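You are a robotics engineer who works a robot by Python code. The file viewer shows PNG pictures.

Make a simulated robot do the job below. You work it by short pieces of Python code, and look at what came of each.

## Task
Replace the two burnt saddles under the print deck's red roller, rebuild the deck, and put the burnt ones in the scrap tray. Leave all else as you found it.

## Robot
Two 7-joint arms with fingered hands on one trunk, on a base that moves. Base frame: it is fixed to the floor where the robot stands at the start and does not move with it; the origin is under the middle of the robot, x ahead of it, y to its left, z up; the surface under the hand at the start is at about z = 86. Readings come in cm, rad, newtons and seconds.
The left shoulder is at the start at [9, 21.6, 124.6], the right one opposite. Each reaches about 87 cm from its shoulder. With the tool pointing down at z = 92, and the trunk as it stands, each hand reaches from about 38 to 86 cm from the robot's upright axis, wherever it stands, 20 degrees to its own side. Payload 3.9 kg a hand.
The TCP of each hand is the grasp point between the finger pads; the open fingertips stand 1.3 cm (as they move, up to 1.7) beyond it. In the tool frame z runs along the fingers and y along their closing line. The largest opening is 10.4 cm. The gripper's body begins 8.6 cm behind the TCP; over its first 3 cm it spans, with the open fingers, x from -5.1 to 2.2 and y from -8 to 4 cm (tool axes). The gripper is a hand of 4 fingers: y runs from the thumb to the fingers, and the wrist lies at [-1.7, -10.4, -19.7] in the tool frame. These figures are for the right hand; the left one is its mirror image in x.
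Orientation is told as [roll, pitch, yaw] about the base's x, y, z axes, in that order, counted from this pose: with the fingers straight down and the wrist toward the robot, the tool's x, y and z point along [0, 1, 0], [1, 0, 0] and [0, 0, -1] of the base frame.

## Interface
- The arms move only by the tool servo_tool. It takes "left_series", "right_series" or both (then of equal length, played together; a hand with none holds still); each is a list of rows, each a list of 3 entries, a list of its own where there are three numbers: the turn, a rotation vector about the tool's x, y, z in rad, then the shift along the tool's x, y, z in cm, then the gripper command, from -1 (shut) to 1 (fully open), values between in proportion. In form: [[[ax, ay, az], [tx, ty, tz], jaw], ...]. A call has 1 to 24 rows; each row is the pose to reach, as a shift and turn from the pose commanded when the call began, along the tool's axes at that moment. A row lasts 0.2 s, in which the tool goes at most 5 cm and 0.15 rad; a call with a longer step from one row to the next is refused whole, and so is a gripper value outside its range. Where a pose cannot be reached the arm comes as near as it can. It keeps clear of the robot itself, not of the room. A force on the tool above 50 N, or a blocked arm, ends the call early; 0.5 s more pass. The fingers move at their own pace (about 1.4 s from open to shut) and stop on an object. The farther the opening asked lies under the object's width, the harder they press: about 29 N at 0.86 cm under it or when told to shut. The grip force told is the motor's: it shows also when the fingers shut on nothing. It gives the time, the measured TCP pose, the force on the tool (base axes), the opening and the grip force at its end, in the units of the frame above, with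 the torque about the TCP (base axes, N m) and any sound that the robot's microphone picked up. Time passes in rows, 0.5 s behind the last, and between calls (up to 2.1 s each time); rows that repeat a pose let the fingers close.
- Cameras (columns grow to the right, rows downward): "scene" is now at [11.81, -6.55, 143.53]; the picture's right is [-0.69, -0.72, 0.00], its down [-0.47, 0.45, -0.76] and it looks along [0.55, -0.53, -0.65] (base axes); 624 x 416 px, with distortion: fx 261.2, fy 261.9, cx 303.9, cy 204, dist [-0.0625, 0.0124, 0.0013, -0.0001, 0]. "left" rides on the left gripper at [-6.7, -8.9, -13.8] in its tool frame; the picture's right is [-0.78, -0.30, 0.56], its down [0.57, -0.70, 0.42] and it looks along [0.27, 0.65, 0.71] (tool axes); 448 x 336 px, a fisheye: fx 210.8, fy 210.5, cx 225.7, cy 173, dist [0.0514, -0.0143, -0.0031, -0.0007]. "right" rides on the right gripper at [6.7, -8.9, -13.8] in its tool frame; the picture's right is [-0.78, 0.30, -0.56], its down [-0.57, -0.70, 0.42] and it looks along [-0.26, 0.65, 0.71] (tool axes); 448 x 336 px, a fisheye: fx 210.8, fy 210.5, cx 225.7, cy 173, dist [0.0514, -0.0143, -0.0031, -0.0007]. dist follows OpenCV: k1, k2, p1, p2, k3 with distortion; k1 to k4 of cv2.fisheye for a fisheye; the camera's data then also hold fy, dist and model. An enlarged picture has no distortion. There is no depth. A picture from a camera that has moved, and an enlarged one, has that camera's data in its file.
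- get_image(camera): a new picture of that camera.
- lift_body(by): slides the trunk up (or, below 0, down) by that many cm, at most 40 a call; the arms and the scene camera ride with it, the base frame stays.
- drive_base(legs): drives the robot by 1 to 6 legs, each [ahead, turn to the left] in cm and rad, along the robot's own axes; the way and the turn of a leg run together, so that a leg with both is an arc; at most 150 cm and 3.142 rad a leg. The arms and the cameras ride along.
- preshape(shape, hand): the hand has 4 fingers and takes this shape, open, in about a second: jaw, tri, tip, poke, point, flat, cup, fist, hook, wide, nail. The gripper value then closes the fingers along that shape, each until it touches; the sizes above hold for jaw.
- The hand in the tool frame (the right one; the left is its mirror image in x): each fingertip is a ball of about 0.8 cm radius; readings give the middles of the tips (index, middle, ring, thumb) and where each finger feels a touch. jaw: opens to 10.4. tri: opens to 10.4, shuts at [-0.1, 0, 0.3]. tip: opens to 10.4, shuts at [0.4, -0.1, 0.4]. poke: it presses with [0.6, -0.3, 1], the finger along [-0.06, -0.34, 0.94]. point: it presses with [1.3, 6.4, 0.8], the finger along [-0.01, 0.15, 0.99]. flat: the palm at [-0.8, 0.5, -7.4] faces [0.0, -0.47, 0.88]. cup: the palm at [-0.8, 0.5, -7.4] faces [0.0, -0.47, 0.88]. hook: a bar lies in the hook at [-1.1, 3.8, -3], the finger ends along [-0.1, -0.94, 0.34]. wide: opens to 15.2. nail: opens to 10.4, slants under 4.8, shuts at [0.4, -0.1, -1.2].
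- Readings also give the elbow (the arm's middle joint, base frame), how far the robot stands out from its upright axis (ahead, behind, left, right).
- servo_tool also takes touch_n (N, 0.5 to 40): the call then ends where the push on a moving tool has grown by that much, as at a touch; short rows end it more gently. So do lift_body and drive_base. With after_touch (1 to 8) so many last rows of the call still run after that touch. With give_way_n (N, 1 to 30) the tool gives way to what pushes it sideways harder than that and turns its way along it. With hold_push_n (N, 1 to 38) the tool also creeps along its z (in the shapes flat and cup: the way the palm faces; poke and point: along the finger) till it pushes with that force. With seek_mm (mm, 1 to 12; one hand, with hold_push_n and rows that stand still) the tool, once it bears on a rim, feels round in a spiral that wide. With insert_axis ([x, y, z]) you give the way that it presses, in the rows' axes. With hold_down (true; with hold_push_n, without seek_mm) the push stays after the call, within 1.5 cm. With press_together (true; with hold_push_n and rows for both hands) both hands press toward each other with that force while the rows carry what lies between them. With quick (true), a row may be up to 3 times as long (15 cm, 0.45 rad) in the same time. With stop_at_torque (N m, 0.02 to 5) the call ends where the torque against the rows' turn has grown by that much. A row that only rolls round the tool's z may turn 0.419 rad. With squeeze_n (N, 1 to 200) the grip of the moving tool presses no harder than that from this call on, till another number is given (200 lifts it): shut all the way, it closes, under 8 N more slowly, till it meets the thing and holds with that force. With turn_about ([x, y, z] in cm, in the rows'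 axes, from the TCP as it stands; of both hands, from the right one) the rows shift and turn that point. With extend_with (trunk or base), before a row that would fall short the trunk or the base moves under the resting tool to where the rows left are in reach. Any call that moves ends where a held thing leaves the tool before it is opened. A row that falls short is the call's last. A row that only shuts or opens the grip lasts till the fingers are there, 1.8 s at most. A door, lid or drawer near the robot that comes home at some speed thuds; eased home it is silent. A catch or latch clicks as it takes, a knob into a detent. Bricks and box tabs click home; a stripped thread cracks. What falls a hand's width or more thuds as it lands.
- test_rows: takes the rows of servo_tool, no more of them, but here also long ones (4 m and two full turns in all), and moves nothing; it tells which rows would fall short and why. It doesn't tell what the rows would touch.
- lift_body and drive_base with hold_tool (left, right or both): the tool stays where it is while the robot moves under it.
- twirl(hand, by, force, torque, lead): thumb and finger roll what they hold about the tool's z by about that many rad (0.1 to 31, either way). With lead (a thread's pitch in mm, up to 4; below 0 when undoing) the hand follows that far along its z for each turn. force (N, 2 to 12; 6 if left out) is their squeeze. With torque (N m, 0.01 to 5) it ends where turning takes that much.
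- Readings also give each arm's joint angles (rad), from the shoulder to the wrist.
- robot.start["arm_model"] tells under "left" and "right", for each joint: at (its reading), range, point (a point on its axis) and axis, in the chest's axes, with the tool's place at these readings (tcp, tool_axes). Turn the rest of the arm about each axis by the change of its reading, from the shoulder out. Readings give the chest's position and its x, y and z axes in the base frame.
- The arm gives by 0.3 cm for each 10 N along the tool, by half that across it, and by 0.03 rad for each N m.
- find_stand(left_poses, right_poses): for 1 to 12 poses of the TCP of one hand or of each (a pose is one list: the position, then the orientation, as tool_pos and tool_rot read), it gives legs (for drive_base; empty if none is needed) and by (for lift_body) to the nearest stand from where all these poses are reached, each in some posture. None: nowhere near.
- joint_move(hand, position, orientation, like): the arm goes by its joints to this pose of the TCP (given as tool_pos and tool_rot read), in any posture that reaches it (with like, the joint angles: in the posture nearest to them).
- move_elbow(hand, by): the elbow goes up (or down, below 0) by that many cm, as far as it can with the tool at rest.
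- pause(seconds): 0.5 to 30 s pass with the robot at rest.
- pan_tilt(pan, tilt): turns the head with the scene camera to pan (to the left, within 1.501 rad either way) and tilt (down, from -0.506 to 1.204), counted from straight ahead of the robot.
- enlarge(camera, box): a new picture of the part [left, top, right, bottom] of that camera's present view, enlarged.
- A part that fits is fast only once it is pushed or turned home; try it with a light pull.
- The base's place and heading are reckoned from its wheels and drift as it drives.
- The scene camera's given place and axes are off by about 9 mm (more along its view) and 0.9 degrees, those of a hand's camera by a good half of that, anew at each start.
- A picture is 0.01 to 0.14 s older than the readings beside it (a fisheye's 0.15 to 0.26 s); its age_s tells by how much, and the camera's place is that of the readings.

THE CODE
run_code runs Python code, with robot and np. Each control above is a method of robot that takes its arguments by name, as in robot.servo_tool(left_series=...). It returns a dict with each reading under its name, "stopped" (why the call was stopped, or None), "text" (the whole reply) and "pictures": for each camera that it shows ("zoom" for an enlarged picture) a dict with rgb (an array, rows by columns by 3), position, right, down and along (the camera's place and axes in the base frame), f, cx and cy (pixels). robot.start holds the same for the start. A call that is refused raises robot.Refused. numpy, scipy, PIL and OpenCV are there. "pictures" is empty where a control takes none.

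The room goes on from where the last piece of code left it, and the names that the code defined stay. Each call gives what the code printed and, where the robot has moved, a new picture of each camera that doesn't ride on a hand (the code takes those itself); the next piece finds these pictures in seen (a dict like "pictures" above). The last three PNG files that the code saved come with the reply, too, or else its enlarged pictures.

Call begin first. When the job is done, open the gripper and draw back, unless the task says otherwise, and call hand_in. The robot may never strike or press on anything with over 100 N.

Request:
begin()

```text
The code runs in /workdir/runs/start0.
t: 0.0
left_tool_pos: [60.68, -1.79, 125.3]
left_tool_rot: [0.0, 0.0, 0.0]
left_ft_force: [-0.2, -0.6, 0.7]
left_wrist_torque: [0.0, 0.0, 0.03]
left_grip_width: 10.36
left_grip_force: 0.1
left_shape: jaw
left_fingertips: [[-1.18, 5.9, 0.34], [1.09, 6.01, 0.41], [3.52, 6.05, 0.01], [0.04, -5.97, 0.17]]
left_joint angles: [1.789, 0.738, -1.056, 1.302, -1.871, 1.581, -2.225]
left_elbow: [35.32, 28.93, 134.58]
right_tool_pos: [39.33, -46.1, 118.37]
right_tool_rot: [-0.001, 0.001, -0.001]
right_ft_force: [0.0, 0.3, 0.4]
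right_wrist_torque: [0.01, 0.01, -0.02]
right_grip_width: 10.33
right_grip_force: 0.1
right_shape: jaw
right_fingertips: [[1.2, 5.85, 0.33], [-1.12, 6.01, 0.36], [-3.46, 5.89, 0.02], [0.0, -6.01, 0.18]]
right_joint angles: [0.03, 0.998, 0.831, 2.283, 1.283, -1.958, 0.274]
right_elbow: [9.64, -47.76, 108.49]
trunk travel left (down, up): [-67.5, 26.5]
robot x, y, heading: [-0.16, 0.01, 0.005]
stands out: [68.3, 23.5, 36.2, 54.9]
chest position: [-0.06, 0.16, 122.31]
chest axes: [[1.0, 0.0, -0.0002], [0.0, 1.0, 0.0001], [0.0002, -0.0001, 1.0]]
head pan, tilt: [-0.766, 0.71]
at 0 s; pictures: scene
```

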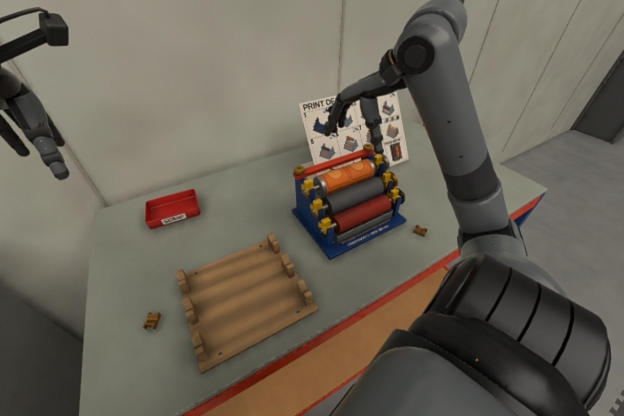

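```python
from PIL import Image
print(robot.start.keys())
print(robot.start['arm_model'])
r=robot.enlarge(camera='scene',box=[280,80,430,180])
Image.fromarray(r['pictures']['zoom']['rgb']).save('a.png')
print({k:v for k,v in r['pictures']['zoom'].items() if k!='rgb'})
r=robot.enlarge(camera='scene',box=[280,135,440,265])
Image.fromarray(r['pictures']['zoom']['rgb']).save('b.png')
r=robot.enlarge(camera='scene',box=[125,175,335,385])
Image.fromarray(r['pictures']['zoom']['rgb']).save('c.png')
```

```text
dict_keys(['stopped', 'text', 't', 'left_tool_pos', 'left_tool_rot', 'left_ft_force', 'left_wrist_torque', 'left_grip_width', 'left_grip_force', 'left_shape', 'left_fingertips', 'left_joint angles', 'left_elbow', 'right_tool_pos', 'right_tool_rot', 'right_ft_force', 'right_wrist_torque', 'right_grip_width', 'right_grip_force', 'right_shape', 'right_fingertips', 'right_joint angles', 'right_elbow', 'trunk travel left (down, up)', 'robot x, y, heading', 'stands out', 'chest position', 'chest axes', 'head pan, tilt', 'pictures', 'arm_model'])
{'left': {'at': [1.78844, 0.7381, -1.05627, 1.30114, -1.87152, 1.58074, -2.22564], 'range': [[-1.15192, 2.96706], [-0.40143, 2.56563], [-2.56563, 2.56563], [0.03491, 2.51327], [-2.86234, 2.86234], [-2.00713, 2.00713], [-3.00197, 3.00197]], 'point': [[6.98, 15.37, 0.01], [8.98, 21.58, 2.39], [16.66, 24.6, 5.1], [35.31, 28.9, 12.32], [42.89, 21.97, 17.06], [50.13, -0.15, 22.81], [53.44, -0.15, 18.42]], 'axis': [[0.0001, -0.9554, -0.2954], [-0.216, -0.2884, 0.9328], [-0.8842, -0.3475, -0.3122], [0.3919, -0.188, -0.9006], [-0.4805, 0.7929, -0.3747], [0.6333, 0.6093, 0.4773], [-0.6019, 0.0, 0.7986]], 'slides': [False, False, False, False, False, False, False], 'tcp': [60.57, -1.84, 3.16], 'tool_axes': [[-0.0001, 1.0, -0.0001], [1.0, 0.0001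, 0.0001], [0.0001, -0.0002, -1.0]]}, 'right': {'at': [0.03002, 0.9985, 0.83043, 2.28272, 1.28247, -1.95791, 0.27437], 'range': [[-1.15192, 2.96706], [-0.40143, 2.56563], [-2.56563, 2.56563], [0.03491, 2.51327], [-2.86234, 2.86234], [-2.00713, 2.00713], [-3.00197, 3.00197]], 'point': [[6.98, -15.34, 0.01], [7.04, -22.29, 0.01], [7.24, -29.58, -4.68], [9.67, -47.77, -13.73], [16.29, -47.69, -4.56], [28.86, -47.8, 15.86], [32.17, -47.8, 11.47]], 'axis': [[-0.0001, -0.9553, 0.2957], [-0.9995, -0.0089, -0.0288], [0.023, -0.8407, -0.541], [-0.751, -0.3718, 0.5457], [0.4846, 0.2511, 0.8379], [0.2164, -0.9625, 0.1633], [0.6019, -0.0001, -0.7986]], 'slides': [False, False, False, False, False, False, False], 'tcp': [39.3, -46.12, -3.79], 'tool_axes': [[-0.0001, 1.0, -0.0002], [1.0, 0.0001, 0.0001], [0.0001, -0.0002, -1.0]]}}
{'position': array([ 11.81,  -6.55, 143.53]), 'right': array([-0.6932, -0.7208,  0.    ]), 'down': array([-0.4699,  0.4519, -0.7582]), 'along': array([ 0.5465, -0.5256, -0.652 ]), 'f': 1044.0, 'cx': 100.8, 'cy': 509.6, 'age_s': 0.101}
at 0 s; pictures: a.png, b.png, c.png
```

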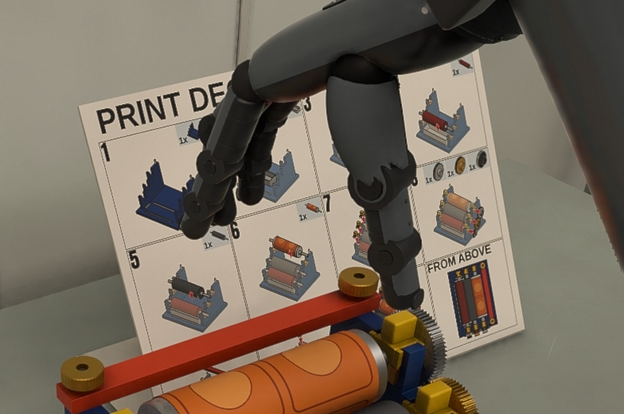

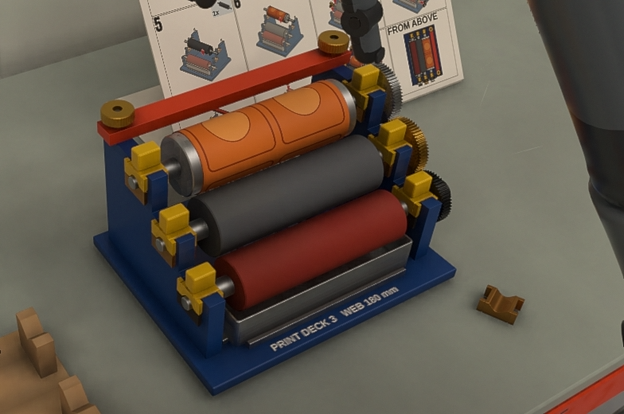

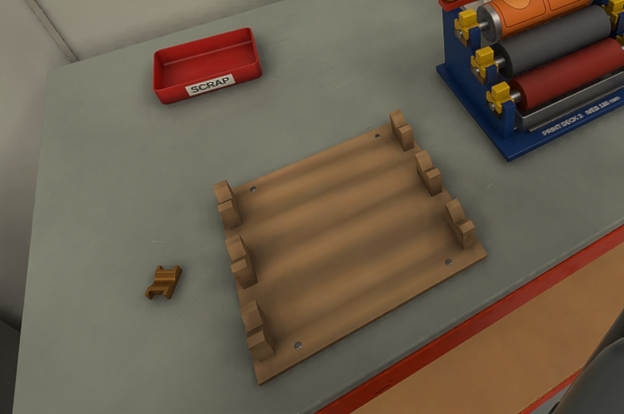

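```python
src = r'''
import numpy as np, cv2
from PIL import Image, ImageDraw
from scipy.spatial.transform import Rotation as Rot
R0=np.array([[0,1,0],[1,0,0],[0,0,-1.]]).T
def rpy2R(r): return Rot.from_euler('xyz',r).as_matrix()@R0
def R2rpy(R): return Rot.from_matrix(R@R0.T).as_euler('xyz')
def ray(p,u,v):
    f=p['f']; fy=p.get('fy',f)
    if 'dist' in p and p['dist'] is not None:
        K=np.array([[f,0,p['cx']],[0,fy,p['cy']],[0,0,1.]])
        pts=np.array([[[u,v]]],float)
        d=np.array(p['dist'],float)
        if len(d)==4: x,y=cv2.fisheye.undistortPoints(pts,K,d)[0,0]
        else: x,y=cv2.undistortPoints(pts,K,d)[0,0]
    else:
        x=(u-p['cx'])/f; y=(v-p['cy'])/fy
    d=np.array(p['right'])*x+np.array(p['down'])*y+np.array(p['along'])
    return np.array(p['position'],float),d/np.linalg.norm(d)
def onz(p,u,v,z):
    o,d=ray(p,u,v); return o+d*(z-o[2])/d[2]
def proj(p,X):
    X=np.atleast_2d(np.array(X,float))-np.array(p['position'])
    C=np.stack([X@np.array(p['right']),X@np.array(p['down']),X@np.array(p['along'])],1)
    f=p['f']; fy=p.get('fy',f)
    K=np.array([[f,0,p['cx']],[0,fy,p['cy']],[0,0,1.]])
    if 'dist' in p and p['dist'] is not None:
        d=np.array(p['dist'],float)
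        if len(d)==4: return cv2.fisheye.projectPoints(C[:,None,:].copy(),np.zeros(3),np.zeros(3),K,d)[0][:,0]
        return cv2.projectPoints(C,np.zeros(3),np.zeros(3),K,d)[0][:,0]
    return np.stack([C[:,0]/C[:,2]*f+p['cx'],C[:,1]/C[:,2]*fy+p['cy']],1)
def tri(obs):
    A=np.zeros((3,3));b=np.zeros(3);rs=[]
    for p,u,v in obs:
        o,d=ray(p,u,v); M=np.eye(3)-np.outer(d,d); A+=M;b+=M@o; rs.append((o,M))
    X=np.linalg.solve(A,b)
    return X,[float(np.round(np.linalg.norm(M@(X-o)),2)) for o,M in rs]
'''
exec(src); open('/workdir/runs/start0/h.py','w').write(src)
np.set_printoptions(precision=2,suppress=True)
p=robot.start['pictures']['scene']
print({k:v for k,v in p.items() if k!='rgb'})
for n,(u,v) in dict(tabBL=(97,209),tabFL=(81,413),tabF1=(190,412),tabF2=(547,190),deckFL=(331,259),deckFR=(406,221),deckBL=(292,210),sad1=(152,321),sad2=(420,231),rackFL=(201,373),rackFR=(318,308),rackBL=(180,283),tray=(172,212),cardR=(409,160)).items():
    print(n,onz(p,u,v,86))
```

```text
{'position': array([ 11.81,  -6.55, 143.53]), 'right': array([-0.69, -0.72,  0.  ]), 'down': array([-0.47,  0.45, -0.76]), 'along': array([ 0.55, -0.53, -0.65]), 'f': 261.2, 'cx': 303.9, 'cy': 204.0, 'fy': 261.9, 'dist': array([-0.06,  0.01,  0.  , -0.  ,  0.  ]), 'model': 'radial', 'age_s': 0.101}
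tabBL [107.42  -0.04  86.  ]
tabFL [46.35 16.36 86.  ]
tabF1 [33.05  1.44 86.  ]
tabF2 [   1.89 -125.42   86.  ]
deckFL [ 38.42 -42.38  86.  ]
deckFR [ 31.67 -70.56  86.  ]
deckBL [ 60.57 -48.01  86.  ]
sad1 [54.7   0.03 86.  ]
sad2 [ 26.41 -69.75  86.  ]
rackFL [37.46 -3.15 86.  ]
rackFR [ 31.11 -29.66  86.  ]
rackBL [59.75 -9.07 86.  ]
tray [ 87.43 -18.65  86.  ]
cardR [  49.68 -105.16   86.  ]
at 0 s; pictures: none, as the robot has not moved
```

```python
src2 = r'''
S={}
def upd(r):
    for k,v in r.items():
        if k not in('pictures','text'): S[k]=v
    return r
def pose(h): return np.array(S[h+'_tool_pos'],float), rpy2R(S[h+'_tool_rot'])
def save(p,name,scale=1):
    im=Image.fromarray(p['rgb'])
    if scale!=1: im=im.resize((int(im.width*scale),int(im.height*scale)),Image.LANCZOS)
    im.save(name)
PIC={}
def shot(cam,name=None,scale=1):
    r=robot.get_image(camera=cam); p=r['pictures'][cam]
    if name: save(p,name+'.png',scale); PIC[name]=p
    return p
def zoom(cam,box,name=None):
    r=robot.enlarge(camera=cam,box=[int(b) for b in box]); p=r['pictures']['zoom']
    if name: save(p,name+'.png'); PIC[name]=p
    return p
'''
exec(src2)
upd(robot.start)
p=shot('right','r0',2); print({k:v for k,v in p.items() if k!='rgb'})
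p=shot('left','l0',2)
```

```text
{'position': array([ 30.63, -39.43, 132.11]), 'right': array([ 0.3 , -0.78,  0.56]), 'down': array([-0.7 , -0.57, -0.42]), 'along': array([ 0.65, -0.27, -0.71]), 'f': 210.8, 'cx': 225.7, 'cy': 173.0, 'fy': 210.5, 'dist': array([ 0.05, -0.01, -0.  , -0.  ]), 'model': 'fisheye', 'age_s': 0.191}
at 0 s; pictures: r0.png, l0.png
```

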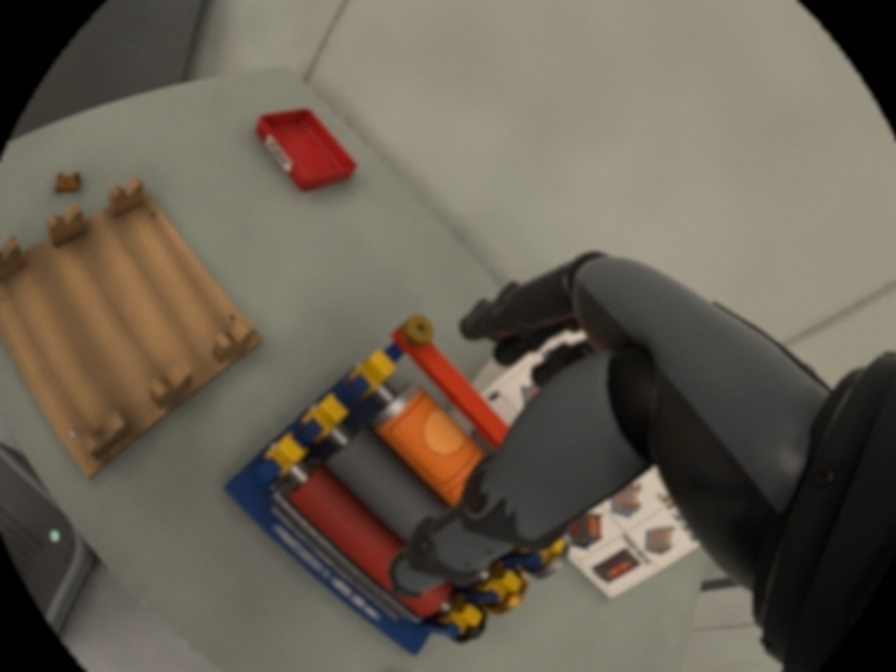

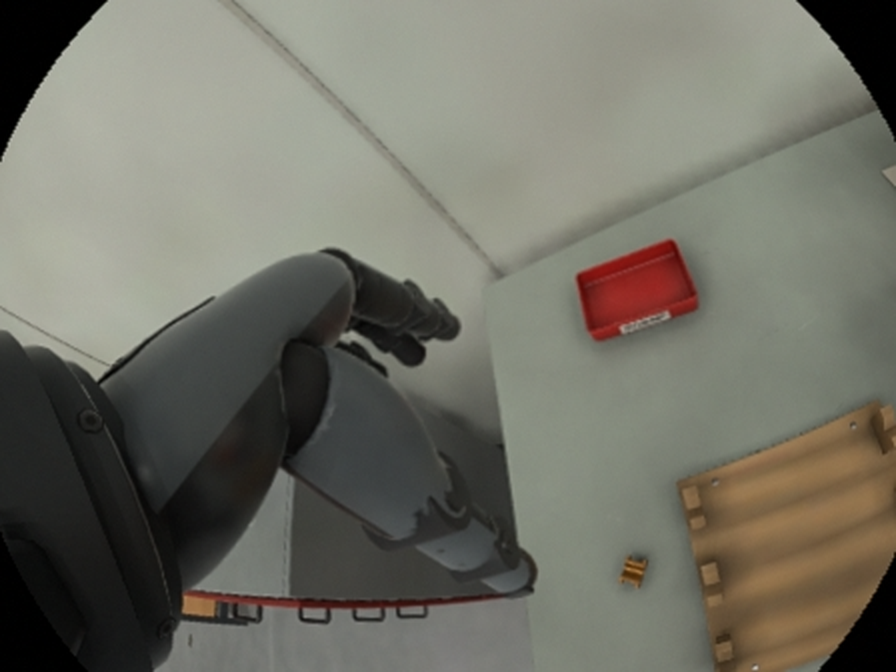

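```python
src3 = r'''
JAW={'left':1.0,'right':1.0}
def rows_to(h,P=None,R=None,jaw=None,step=4.0,astep=0.13,nmin=1,frm=None):
    p0,Ra=pose(h) if frm is None else frm
    P=p0 if P is None else np.array(P,float); R=Ra if R is None else R
    d=Ra.T@(P-p0); rv=Rot.from_matrix(Ra.T@R).as_rotvec()
    n=max(nmin,int(np.ceil(np.linalg.norm(d)/step)),int(np.ceil(np.linalg.norm(rv)/astep)))
    j=JAW[h] if jaw is None else jaw
    return [[(rv*(i/n)).tolist(),(d*(i/n)).tolist(),float(j)] for i in range(1,n+1)]
def rep(h,r=None):
    print(h,'t',S['t'],'pos',S[h+'_tool_pos'],'rot',S[h+'_tool_rot'],'F',S[h+'_ft_force'],'w',S[h+'_grip_width'],'gf',S[h+'_grip_force'],'stop',S.get('stopped'))
    if r is not None:
        for l in r['text'].split('\n'):
            ll=l.lower()
            if any(k in ll for k in('sound','short','touch','heard','click','thud')): print('   |',l)
def servo(h,rows,quiet=False,**kw):
    r=upd(robot.servo_tool(**{h+'_series':rows},**kw)); JAW[h]=rows[-1][2]
    if not quiet: rep(h,r)
    return r
def move(h,P=None,R=None,jaw=None,step=4.0,astep=0.13,nmin=1,hold=0,quiet=False,**kw):
    if P is None: P=pose(h)[0]
    if R is None: R=pose(h)[1]
    for it in range(8):
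        rows=rows_to(h,P,R,jaw,step,astep,nmin)
        last=len(rows)+hold<=24
        if last: rows=rows+[rows[-1]]*hold
        r=servo(h,rows[:24],quiet=quiet or not last,**kw)
        if last: break
        if r['stopped']: rep(h,r); break
    return r
def test(h,P,R):
    rows=rows_to(h,P,R,step=30,astep=0.6)
    return robot.test_rows(**{h+'_series':rows})['text']
'''
exec(src3)
print(test('right',[42,-22,122],rpy2R([0,0,0])))
r=move('right',[42,-22,120],rpy2R([0,0,0]))
print(r['text'])
zoom('scene',[290,80,420,180],'a')
```

```text
every row is in reach
right fingertips at the last pose, as now bent (base frame): [[47.9, -20.8, 121.8], [48.0, -23.1, 121.7], [47.9, -25.5, 122.1], [36.0, -22.0, 122.0]]
right t 2.5 pos [42.05, -22.17, 120.12] rot [-0.001, 0.001, -0.001] F [0.1, 0.1, -0.6] w 10.36 gf 0.0 stop None
t: 2.5
left_tool_pos: [60.64, -1.82, 125.33]
left_tool_rot: [0.0, 0.0, 0.0]
left_ft_force: [-0.5, 0.2, 0.0]
left_wrist_torque: [0.01, -0.03, 0.03]
left_grip_width: 10.36
left_grip_force: 0.1
left_shape: jaw
left_fingertips: [[-1.18, 5.9, 0.34], [1.09, 6.01, 0.41], [3.52, 6.05, 0.01], [0.04, -5.97, 0.17]]
left_joint angles: [1.787, 0.738, -1.058, 1.302, -1.871, 1.58, -2.225]
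left_elbow: [35.44, 28.7, 134.47]
right_tool_pos: [42.05, -22.17, 120.12]
right_tool_rot: [-0.001, 0.001, -0.001]
right_ft_force: [0.1, 0.1, -0.6]
right_wrist_torque: [0.0, -0.03, 0.02]
right_grip_width: 10.36
right_grip_force: 0.0
right_shape: jaw
right_fingertips: [[1.2, 5.85, 0.33], [-1.12, 6.01, 0.36], [-3.53, 5.92, 0.02], [0.0, -6.01, 0.18]]
right_joint angles: [-0.983, 1.878, 1.518, 2.513, 1.606, -1.302, 1.112]
right_elbow: [8.12, -49.42, 133.18]
right joints allow a turn about the tool's z of: [0.0, -2.967]
trunk travel left (down, up): [-67.5, 26.5]
robot x, y, heading: [-0.16, 0.01, 0.005]
stands out: [68.3, 23.5, 36.2, 56.5]
chest position: [-0.06, 0.02, 122.39]
chest axes: [[1.0, 0.0002, 0.0003], [-0.0002, 1.0, 0.0005], [-0.0003, -0.0005, 1.0]]
head pan, tilt: [-0.766, 0.71]
at 2 s; pictures: scene, a.png
```

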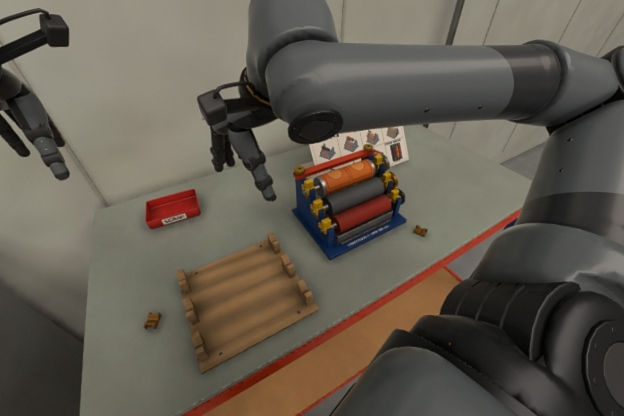

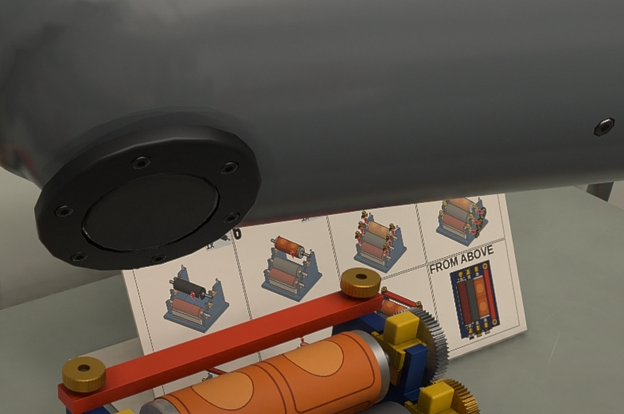

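```python
r=move('right',[39,-46,120],rpy2R([0,0,0]))
print(test('right',[12,-70,118],rpy2R([0,0,-1.1])))
r=move('right',[12,-70,118],rpy2R([0,0,-1.1]))
print(S['right_joint angles'],S['right_elbow'])
zoom('scene',[290,80,420,180],'a')
```

```text
right t 4.4 pos [38.99, -45.88, 119.82] rot [-0.001, 0.001, -0.001] F [-0.3, -0.2, 0.2] w 10.36 gf 0.0 stop None
every row is in reach
right fingertips at the last pose, as now bent (base frame): [[15.8, -74.8, 117.6], [13.8, -75.9, 117.5], [11.7, -77.0, 117.9], [9.3, -64.7, 117.8]]
right t 6.9 pos [12.0, -70.14, 118.0] rot [0.011, 0.003, -1.096] F [0.5, 0.3, 1.1] w 10.36 gf 0.2 stop None
[-0.904, 0.838, 1.546, 2.065, 1.133, -1.714, 0.487] [-12.89, -43.11, 114.09]
at 7 s; pictures: scene, a.png
```

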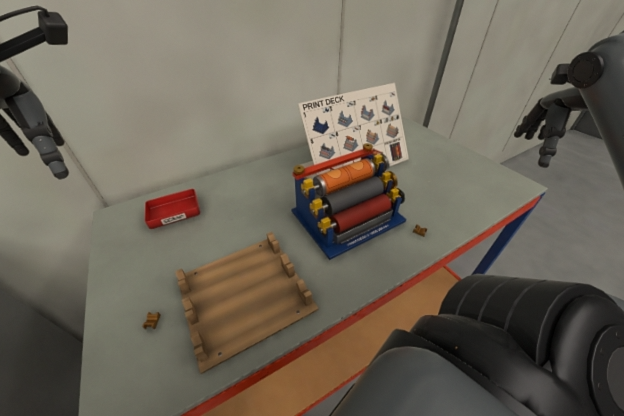

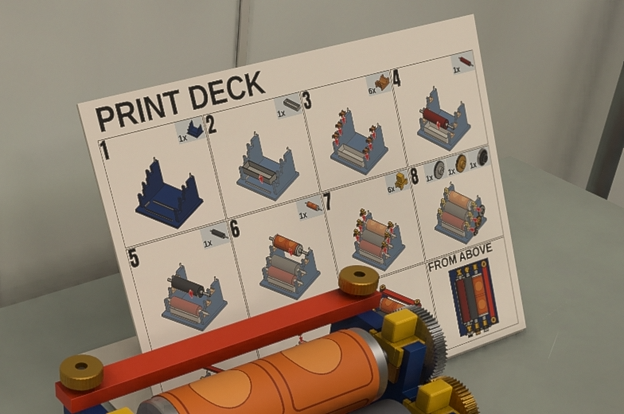

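```python
p=zoom('scene',[300,85,404,154],'a'); save(p,'a.png',2)
p=zoom('scene',[285,160,365,240],'b'); save(p,'b.png',2)
p=zoom('scene',[350,140,430,240],'c'); save(p,'c.png',2)
print(p['rgb'].shape,p['f'])
```

```text
(414, 624, 3) 1065.3
at 7 s; pictures: a.png, b.png, c.png
```

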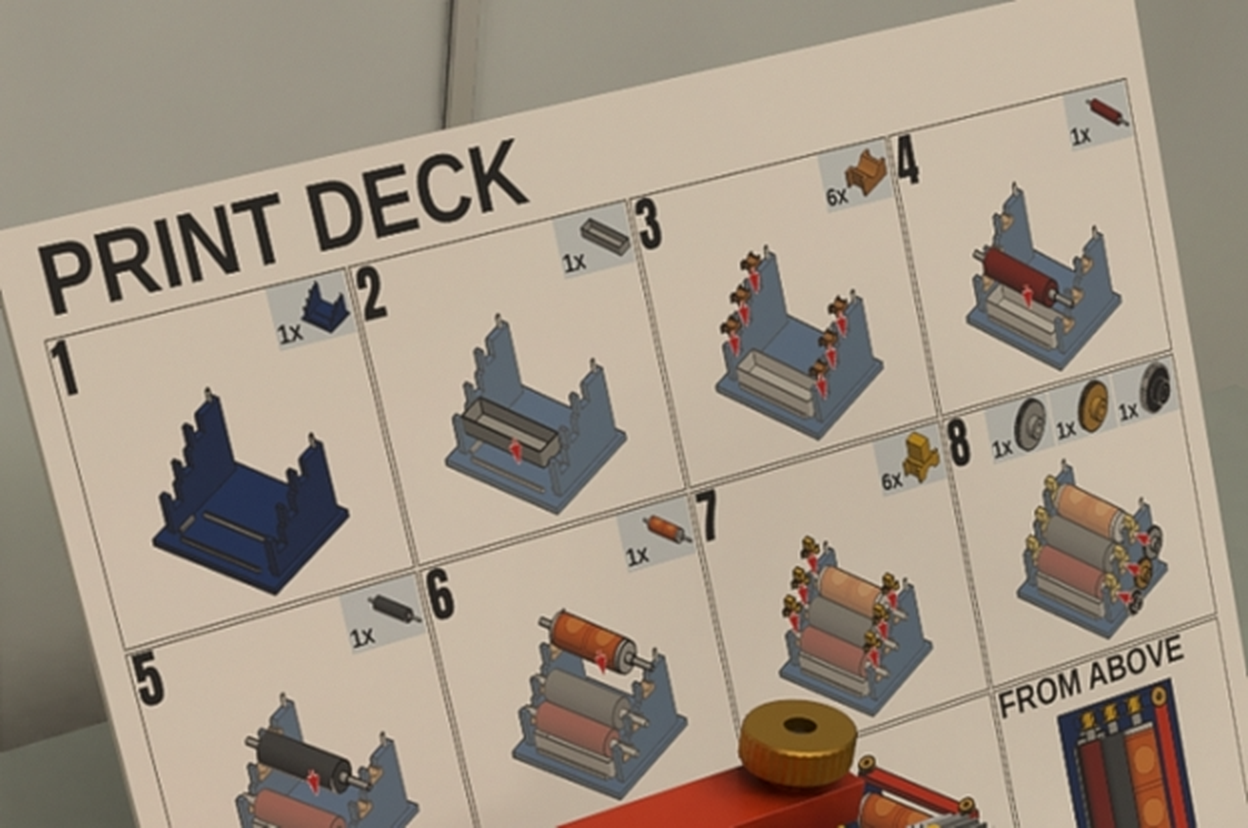

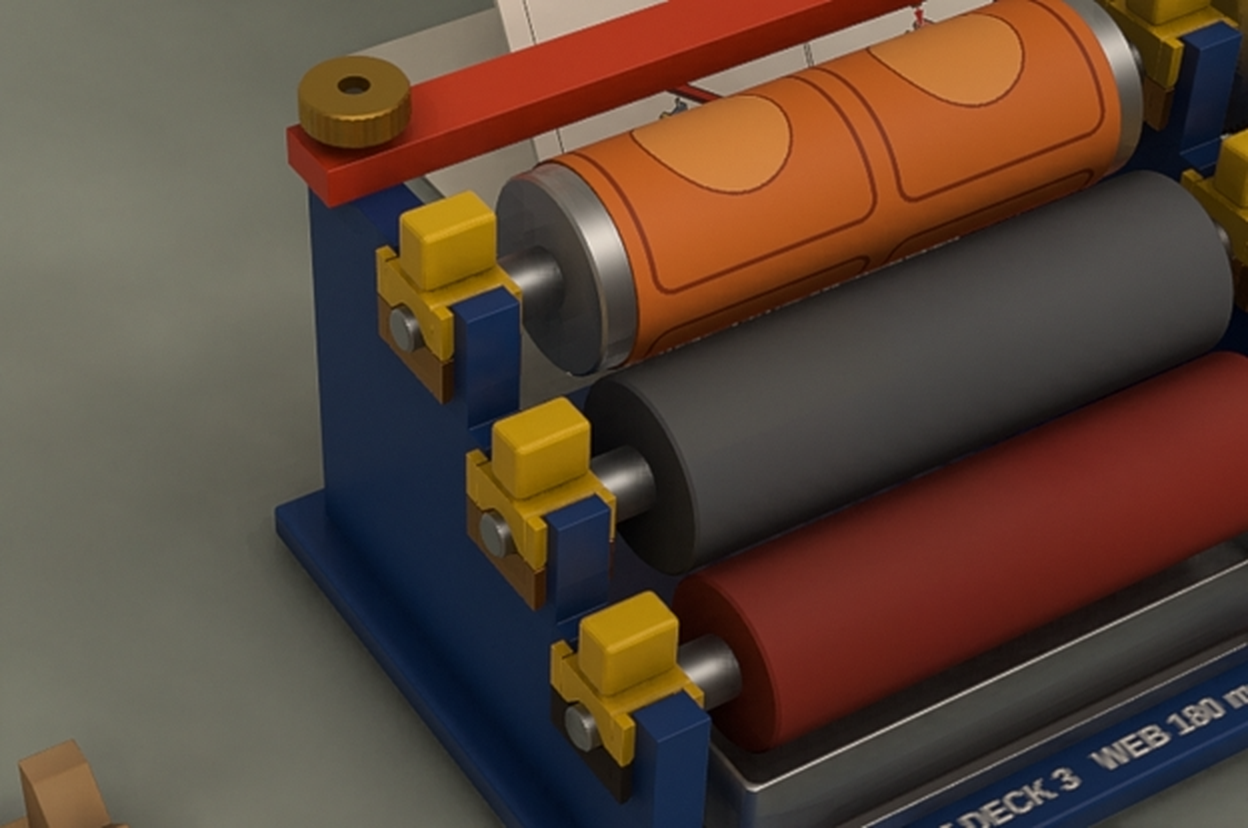

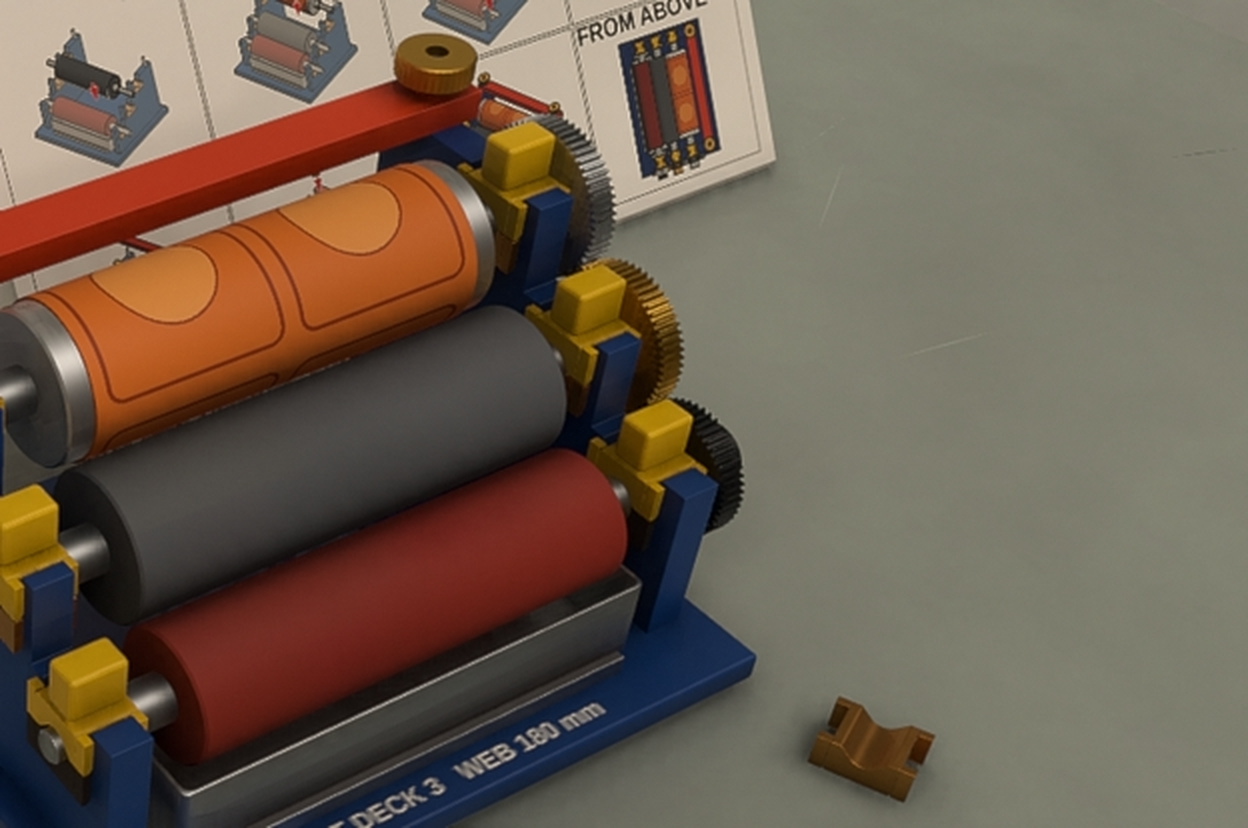

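```python
PIC['s0']=shot('scene')
PIC['z0deck']=zoom('scene',[280,135,440,265])
upd(robot.pan_tilt(pan=-0.2,tilt=1.2))
shot('scene','a',1.5)
shot('right','b',2)
upd(robot.pan_tilt(pan=0.9,tilt=0.8))
shot('scene','c',1.5)
upd(robot.pan_tilt(pan=-1.45,tilt=0.8))
```

```text
at 13 s; pictures: scene, a.png, b.png, c.png
```

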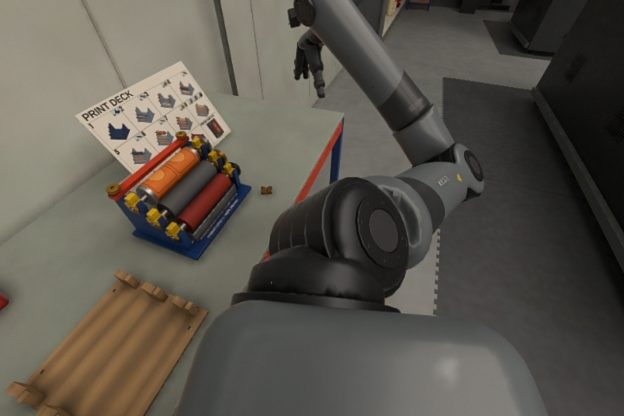

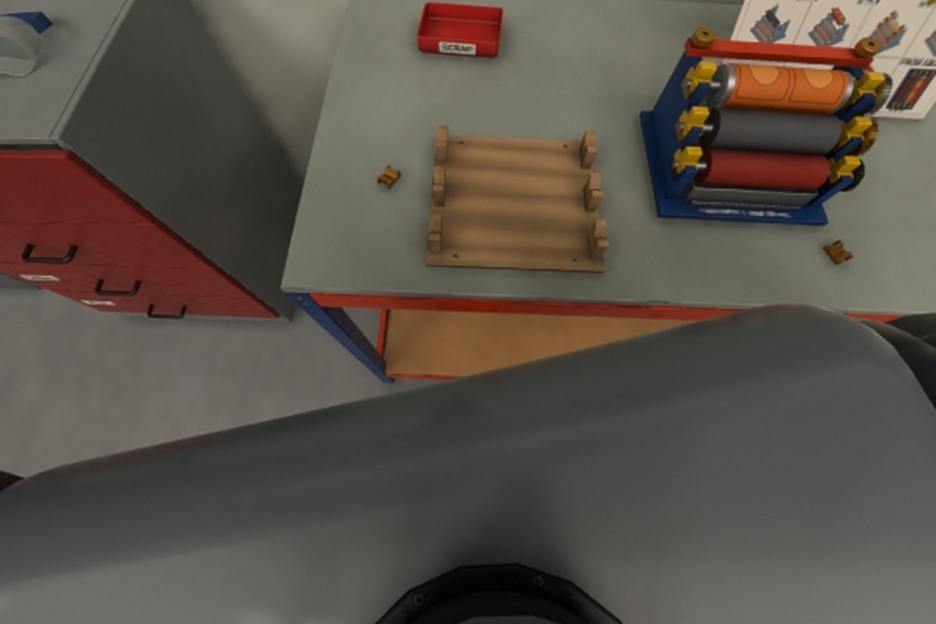

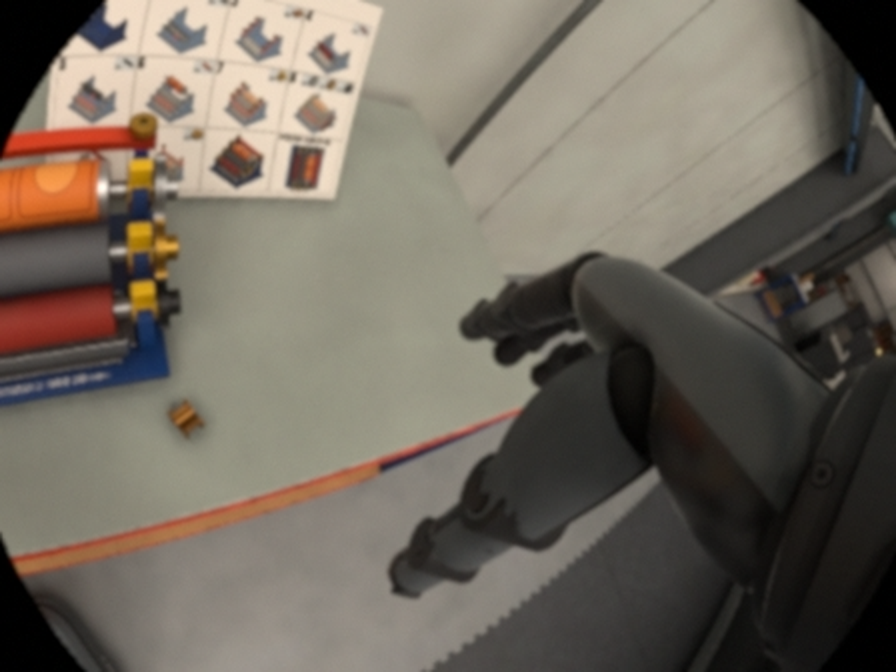

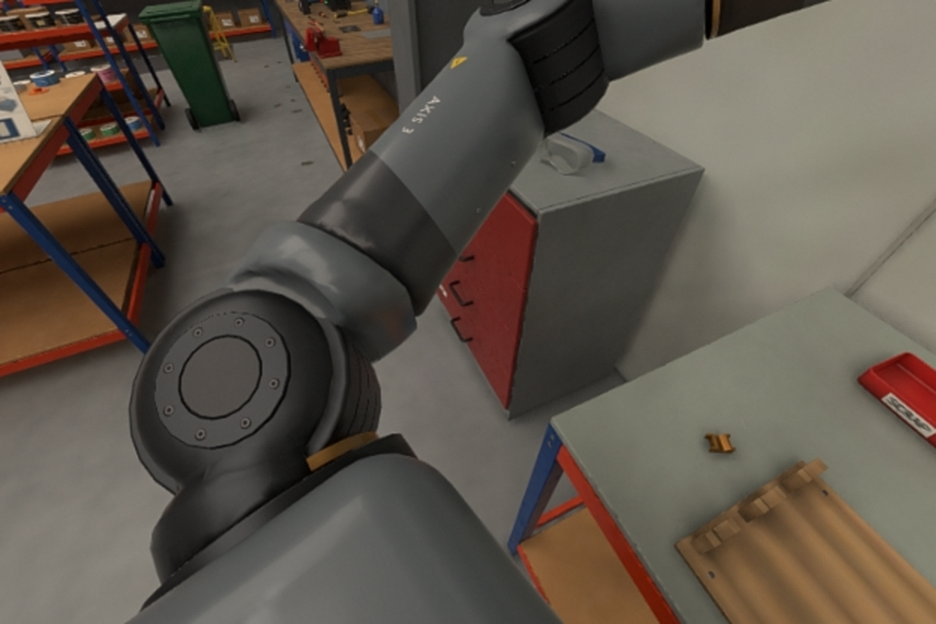

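```python
p=PIC['a']
for n,(u,v) in dict(e1=(283,291),e2=(600,303),e3=(930,312),rFL=(426,265),rFR=(605,271),dFL=(658,217),dFR=(827,223),dBL=(643,116),s1=(388,178),s2=(838,252),tr1=(420,54),tr2=(497,57)).items():
    print(n,onz(p,u/1.5,v/1.5,86))
p=seen['scene']
for u,v in [(535,95),(580,160),(622,225),(440,80),(437,300)]: print(onz(p,u,v,0))
p=PIC['b']
for u,v in [(50,597),(100,660)]: print(onz(p,u/2,v/2,25), onz(p,u/2,v/2,0))
p=PIC['r0']
for u,v in [(5,445),(97,545),(55,640)]: print(onz(p,u/2,v/2,25), onz(p,u/2,v/2,0))
print(S['stands out'])
```

```text
e1 [38.87 19.67 86.  ]
e2 [ 27.49 -26.41  86.  ]
e3 [ 15.58 -78.09  86.  ]
rFL [38.77 -2.23 86.  ]
rFR [ 32.35 -28.94  86.  ]
dFL [ 40.   -41.05  86.  ]
dFR [ 33.55 -70.04  86.  ]
dBL [ 61.61 -47.3   86.  ]
s1 [56.35  1.27 86.  ]
s2 [ 28.13 -68.8   86.  ]
tr1 [86.25 -9.16 86.  ]
tr2 [ 82.26 -24.22  86.  ]
[-274.85 -398.46    0.  ]
[-239.57 -239.52    0.  ]
[-219.18 -154.15    0.  ]
[-148.54 -427.75    0.  ]
[-61.9  -80.05   0.  ]
[ 20.29 -24.23  25.  ] [ 21.78 -16.04   0.  ]
[  3.49 -26.2   25.  ] [  1.04 -18.48   0.  ]
[23.66  9.67 25.  ] [22.04 21.14  0.  ]
[ 19.82 -21.97  25.  ] [ 17.3 -17.9   0. ]
[ -5.82 -23.23  25.  ] [-14.32 -19.45   0.  ]
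[68.3, 23.5, 36.2, 78.4]
at 13 s; pictures: none, as the robot has not moved
```

```python
r=upd(robot.drive_base(legs=[[-25,0],[0,-1.235],[22.9,0],[0,1.0],[8,0]]))
print(r['text'])
upd(robot.pan_tilt(pan=-0.25,tilt=0.8))
```

```text
t: 22.5
left_tool_pos: [49.33, -38.53, 125.46]
left_tool_rot: [-0.002, 0.002, -0.23]
left_ft_force: [-0.5, 0.3, 0.7]
left_wrist_torque: [-0.01, -0.05, 0.0]
left_grip_width: 10.36
left_grip_force: 0.0
left_shape: jaw
left_fingertips: [[-1.18, 5.9, 0.34], [1.09, 6.01, 0.41], [3.52, 6.05, 0.01], [0.04, -5.97, 0.17]]
left_joint angles: [1.791, 0.738, -1.058, 1.297, -1.869, 1.581, -2.229]
left_elbow: [31.86, -3.01, 134.49]
right_tool_pos: [-13.68, -93.84, 117.95]
right_tool_rot: [0.004, 0.003, -1.328]
right_ft_force: [-0.1, -0.7, 0.4]
right_wrist_torque: [-0.03, -0.01, 0.01]
right_grip_width: 10.36
right_grip_force: 0.0
right_shape: jaw
right_fingertips: [[1.2, 5.85, 0.33], [-1.12, 6.01, 0.36], [-3.53, 5.92, 0.02], [0.0, -6.01, 0.18]]
right_joint angles: [-0.906, 0.838, 1.545, 2.068, 1.127, -1.714, 0.489]
right_elbow: [-31.55, -61.87, 114.0]
trunk travel left (down, up): [-67.4, 26.6]
robot x, y, heading: [-9.15, -22.67, -0.235]
stands out: [68.2, 24.4, 36.2, 78.4]
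chest position: [-9.24, -22.85, 122.29]
chest axes: [[0.9733, -0.2293, 0.0009], [0.2293, 0.9733, 0.0], [-0.0009, 0.0002, 1.0]]
head pan, tilt: [-1.45, 0.799]
at 24 s; pictures: scene
```

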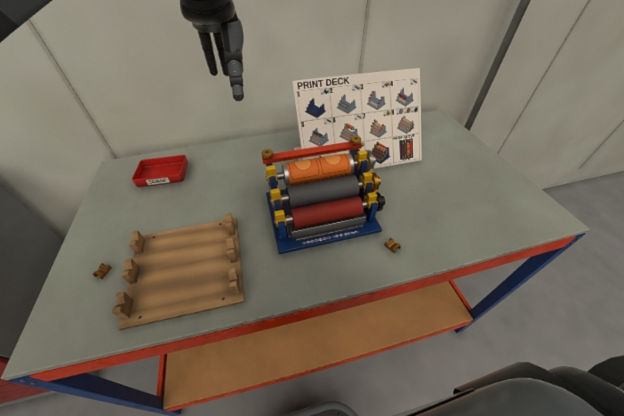

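```python
PIC['s1']=seen['scene']
p=zoom('scene',[255,135,405,255],'z1deck'); save(p,'a.png',2)
p=zoom('scene',[320,110,424,180],'z1card'); save(p,'b.png',2)
p=zoom('scene',[90,205,270,335],'z1rack'); save(p,'c.png',2)
import os
for n in ['z1deck','z1card','z1rack']: os.remove(n+'.png')
```

```text
at 24 s; pictures: a.png, b.png, c.png
```

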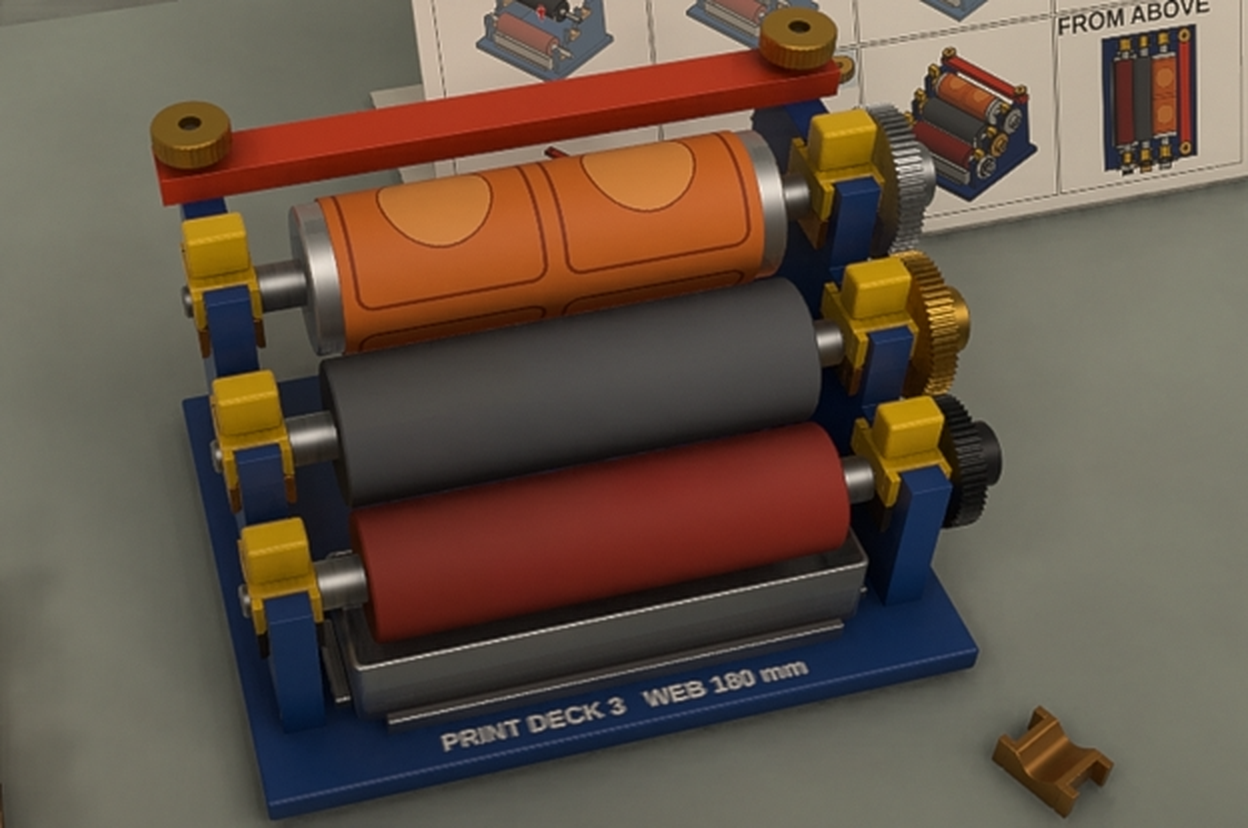

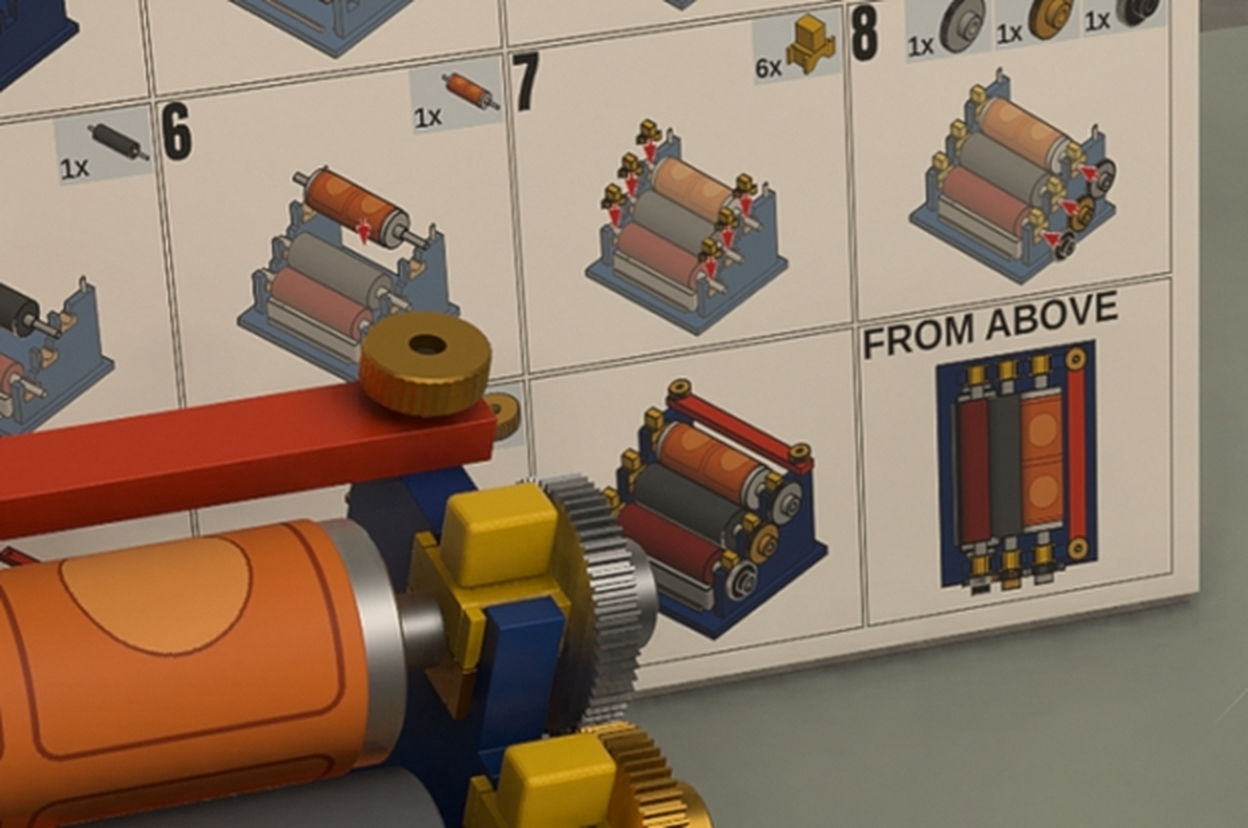

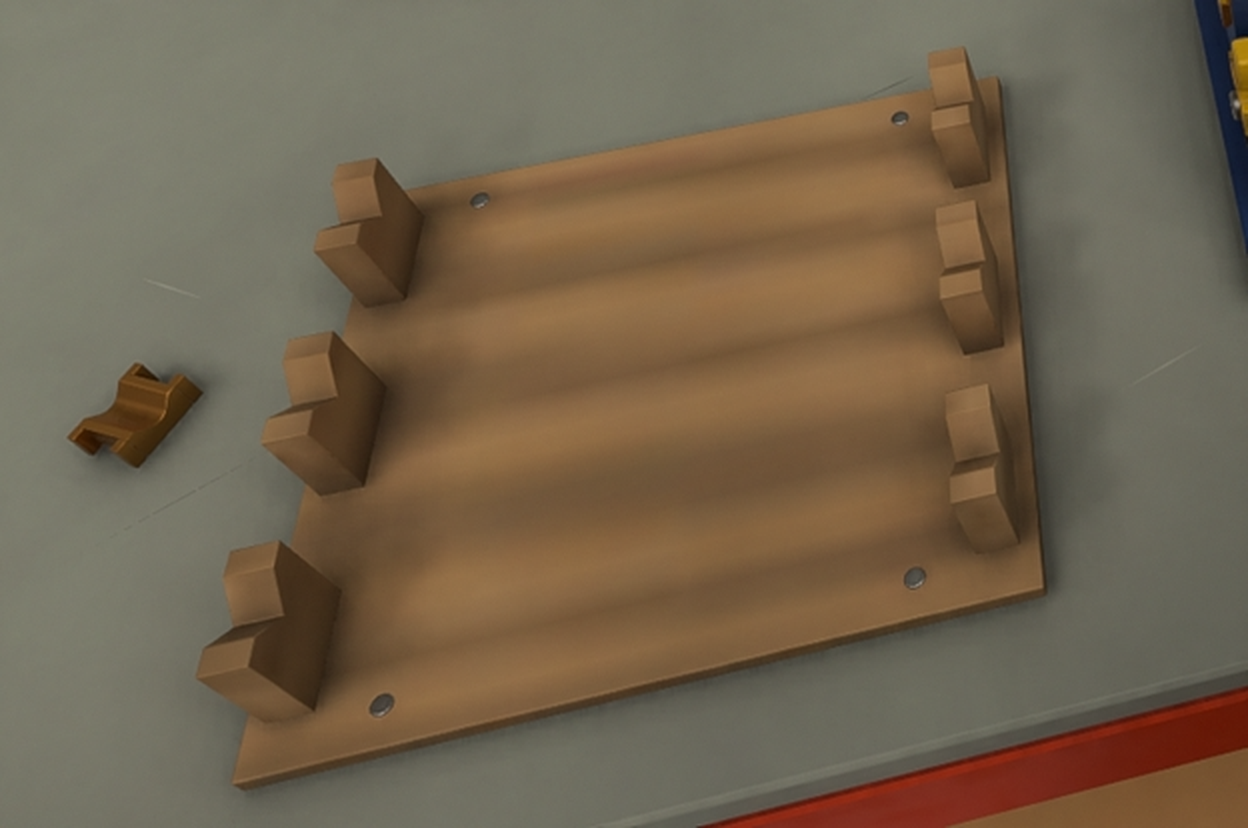

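```python
src4 = r'''
TH=-0.23
def Rz(a): return Rot.from_euler('z',a).as_matrix()
def Rx(a): return Rot.from_euler('x',a).as_matrix()
def Ry(a): return Rot.from_euler('y',a).as_matrix()
ORG=np.zeros(3)
def W(*d):
    d=np.array(d[0] if len(d)==1 else d,float); return d@Rz(TH).T+ORG
def D(X): return (np.array(X,float)-ORG)@Rz(TH)
def RD(yaw=0,pitch=0,roll=0):
    # yaw about z first, then pitch about deck v axis (negative: fingers point away from robot), roll about deck u axis
    return Rz(TH)@Rx(roll)@Ry(pitch)@Rz(yaw)@R0
CORR={c:np.zeros(6) for c in('scene','left','right')}
def camR(p):
    M=np.stack([p['right'],p['down'],p['along']],1).astype(float); U,_,Vt=np.linalg.svd(M); return U@Vt
def corr(p,c=None):
    c=CORR[p['cam']] if c is None else c
    Rr=p['rawR']; Rn=Rr@Rot.from_rotvec(c[:3]).as_matrix()
    q=dict(p); q['position']=p['rawP']+Rr@c[3:]
    Rv=Rn@p['virt']
    q['right'],q['down'],q['along']=Rv[:,0],Rv[:,1],Rv[:,2]
    return q
def tag(p,cam):
    p['cam']=cam; p['rawR']=camR(p); p['rawP']=np.array(p['position'],float); p['virt']=np.eye(3); return p
LAST={}
def look(cam,X,size,name=None,out=(1100,800),up=None,fresh=True):
    X=np.array(X,float)
    if fresh or cam not in LAST: LAST[cam]=tag(shot(cam),cam)
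    p=corr(LAST[cam]); o=p['position']; a=X-o; dist=np.linalg.norm(a); a/=dist
    if up is None: up=np.array([0,0,1.]) if a[2]>-0.9 else Rz(TH)[:,0]
    r=np.cross(a,up); r/=np.linalg.norm(r); d=np.cross(a,r)
    f=out[0]/size*dist; hw=size/2; hh=hw*out[1]/out[0]
    uv=proj(p,[X+sx*hw*r+sy*hh*d for sx in(-1,0,1) for sy in(-1,0,1)])
    H,Wd=p['rgb'].shape[:2]
    box=[max(0,np.floor(uv[:,0].min())),max(0,np.floor(uv[:,1].min())),min(Wd,np.ceil(uv[:,0].max())),min(H,np.ceil(uv[:,1].max()))]
    z=tag(zoom(cam,box),cam); zc=corr(z)
    Rv=np.stack([r,d,a],1); Rzz=np.stack([zc['right'],zc['down'],zc['along']],1)
    virt=Rzz.T@Rv
    Kz=np.array([[z['f'],0,z['cx']],[0,z.get('fy',z['f']),z['cy']],[0,0,1.]]); Kv=np.array([[f,0,out[0]/2],[0,f,out[1]/2],[0,0,1.]])
    Hm=Kz@virt@np.linalg.inv(Kv)
    rgb=cv2.warpPerspective(z['rgb'],Hm,out,flags=cv2.INTER_CUBIC|cv2.WARP_INVERSE_MAP)
    q=dict(rgb=rgb,f=f,cx=out[0]/2,cy=out[1]/2,cam=cam,rawR=z['rawR'],rawP=z['rawP'],virt=virt,t=S['t'],zf=z['f'],S=dict(S))
    q=corr(q)
    if name: PIC[name]=q; save(q,name+'.png'); print(name,'cam at',D(q['position']),'dist %.1f'%dist,'native px/cm %.0f'%(z['f']/dist))
    return q
def repD(h):
    P,R=pose(h); print(h,'D',D(P),'joints',S[h+'_joint angles'],'elbow',D(S[h+'_elbow']))
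'''
exec(src4)
p=PIC['z1deck']; q=PIC['z0deck']
print(D(pose('left')[0]),D(pose('right')[0]),D(S['chest position']))
# rough: nuts
for a,b in [((190,123),(118,108)),((798,27),(334,37)),((270,805),(213,388)),((976,652),(456,267))]:
    X,e=tri([(p,a[0]/2,a[1]/2),(q,*b)]); print(D(X),e)
print(test('right',W(52,-66,118),RD(0.3)))
```

```text
[ 56.86 -26.31 125.39] [  8.13 -94.51 117.92] [ -3.61 -24.36 122.21]
[ 61.22 -31.09 107.59] [0.01, 0.01]
[ 60.22 -52.66 108.51] [0.04, 0.04]
[ 44.04 -29.51  91.95] [0.08, 0.08]
[ 42.81 -54.35  93.83] [0.07, 0.07]
every row is in reach
right fingertips at the last pose, as now bent (base frame): [[41.4, -74.4, 117.7], [41.7, -76.7, 117.6], [41.9, -79.1, 118.0], [29.6, -76.5, 117.9]]
at 24 s; pictures: scene
```

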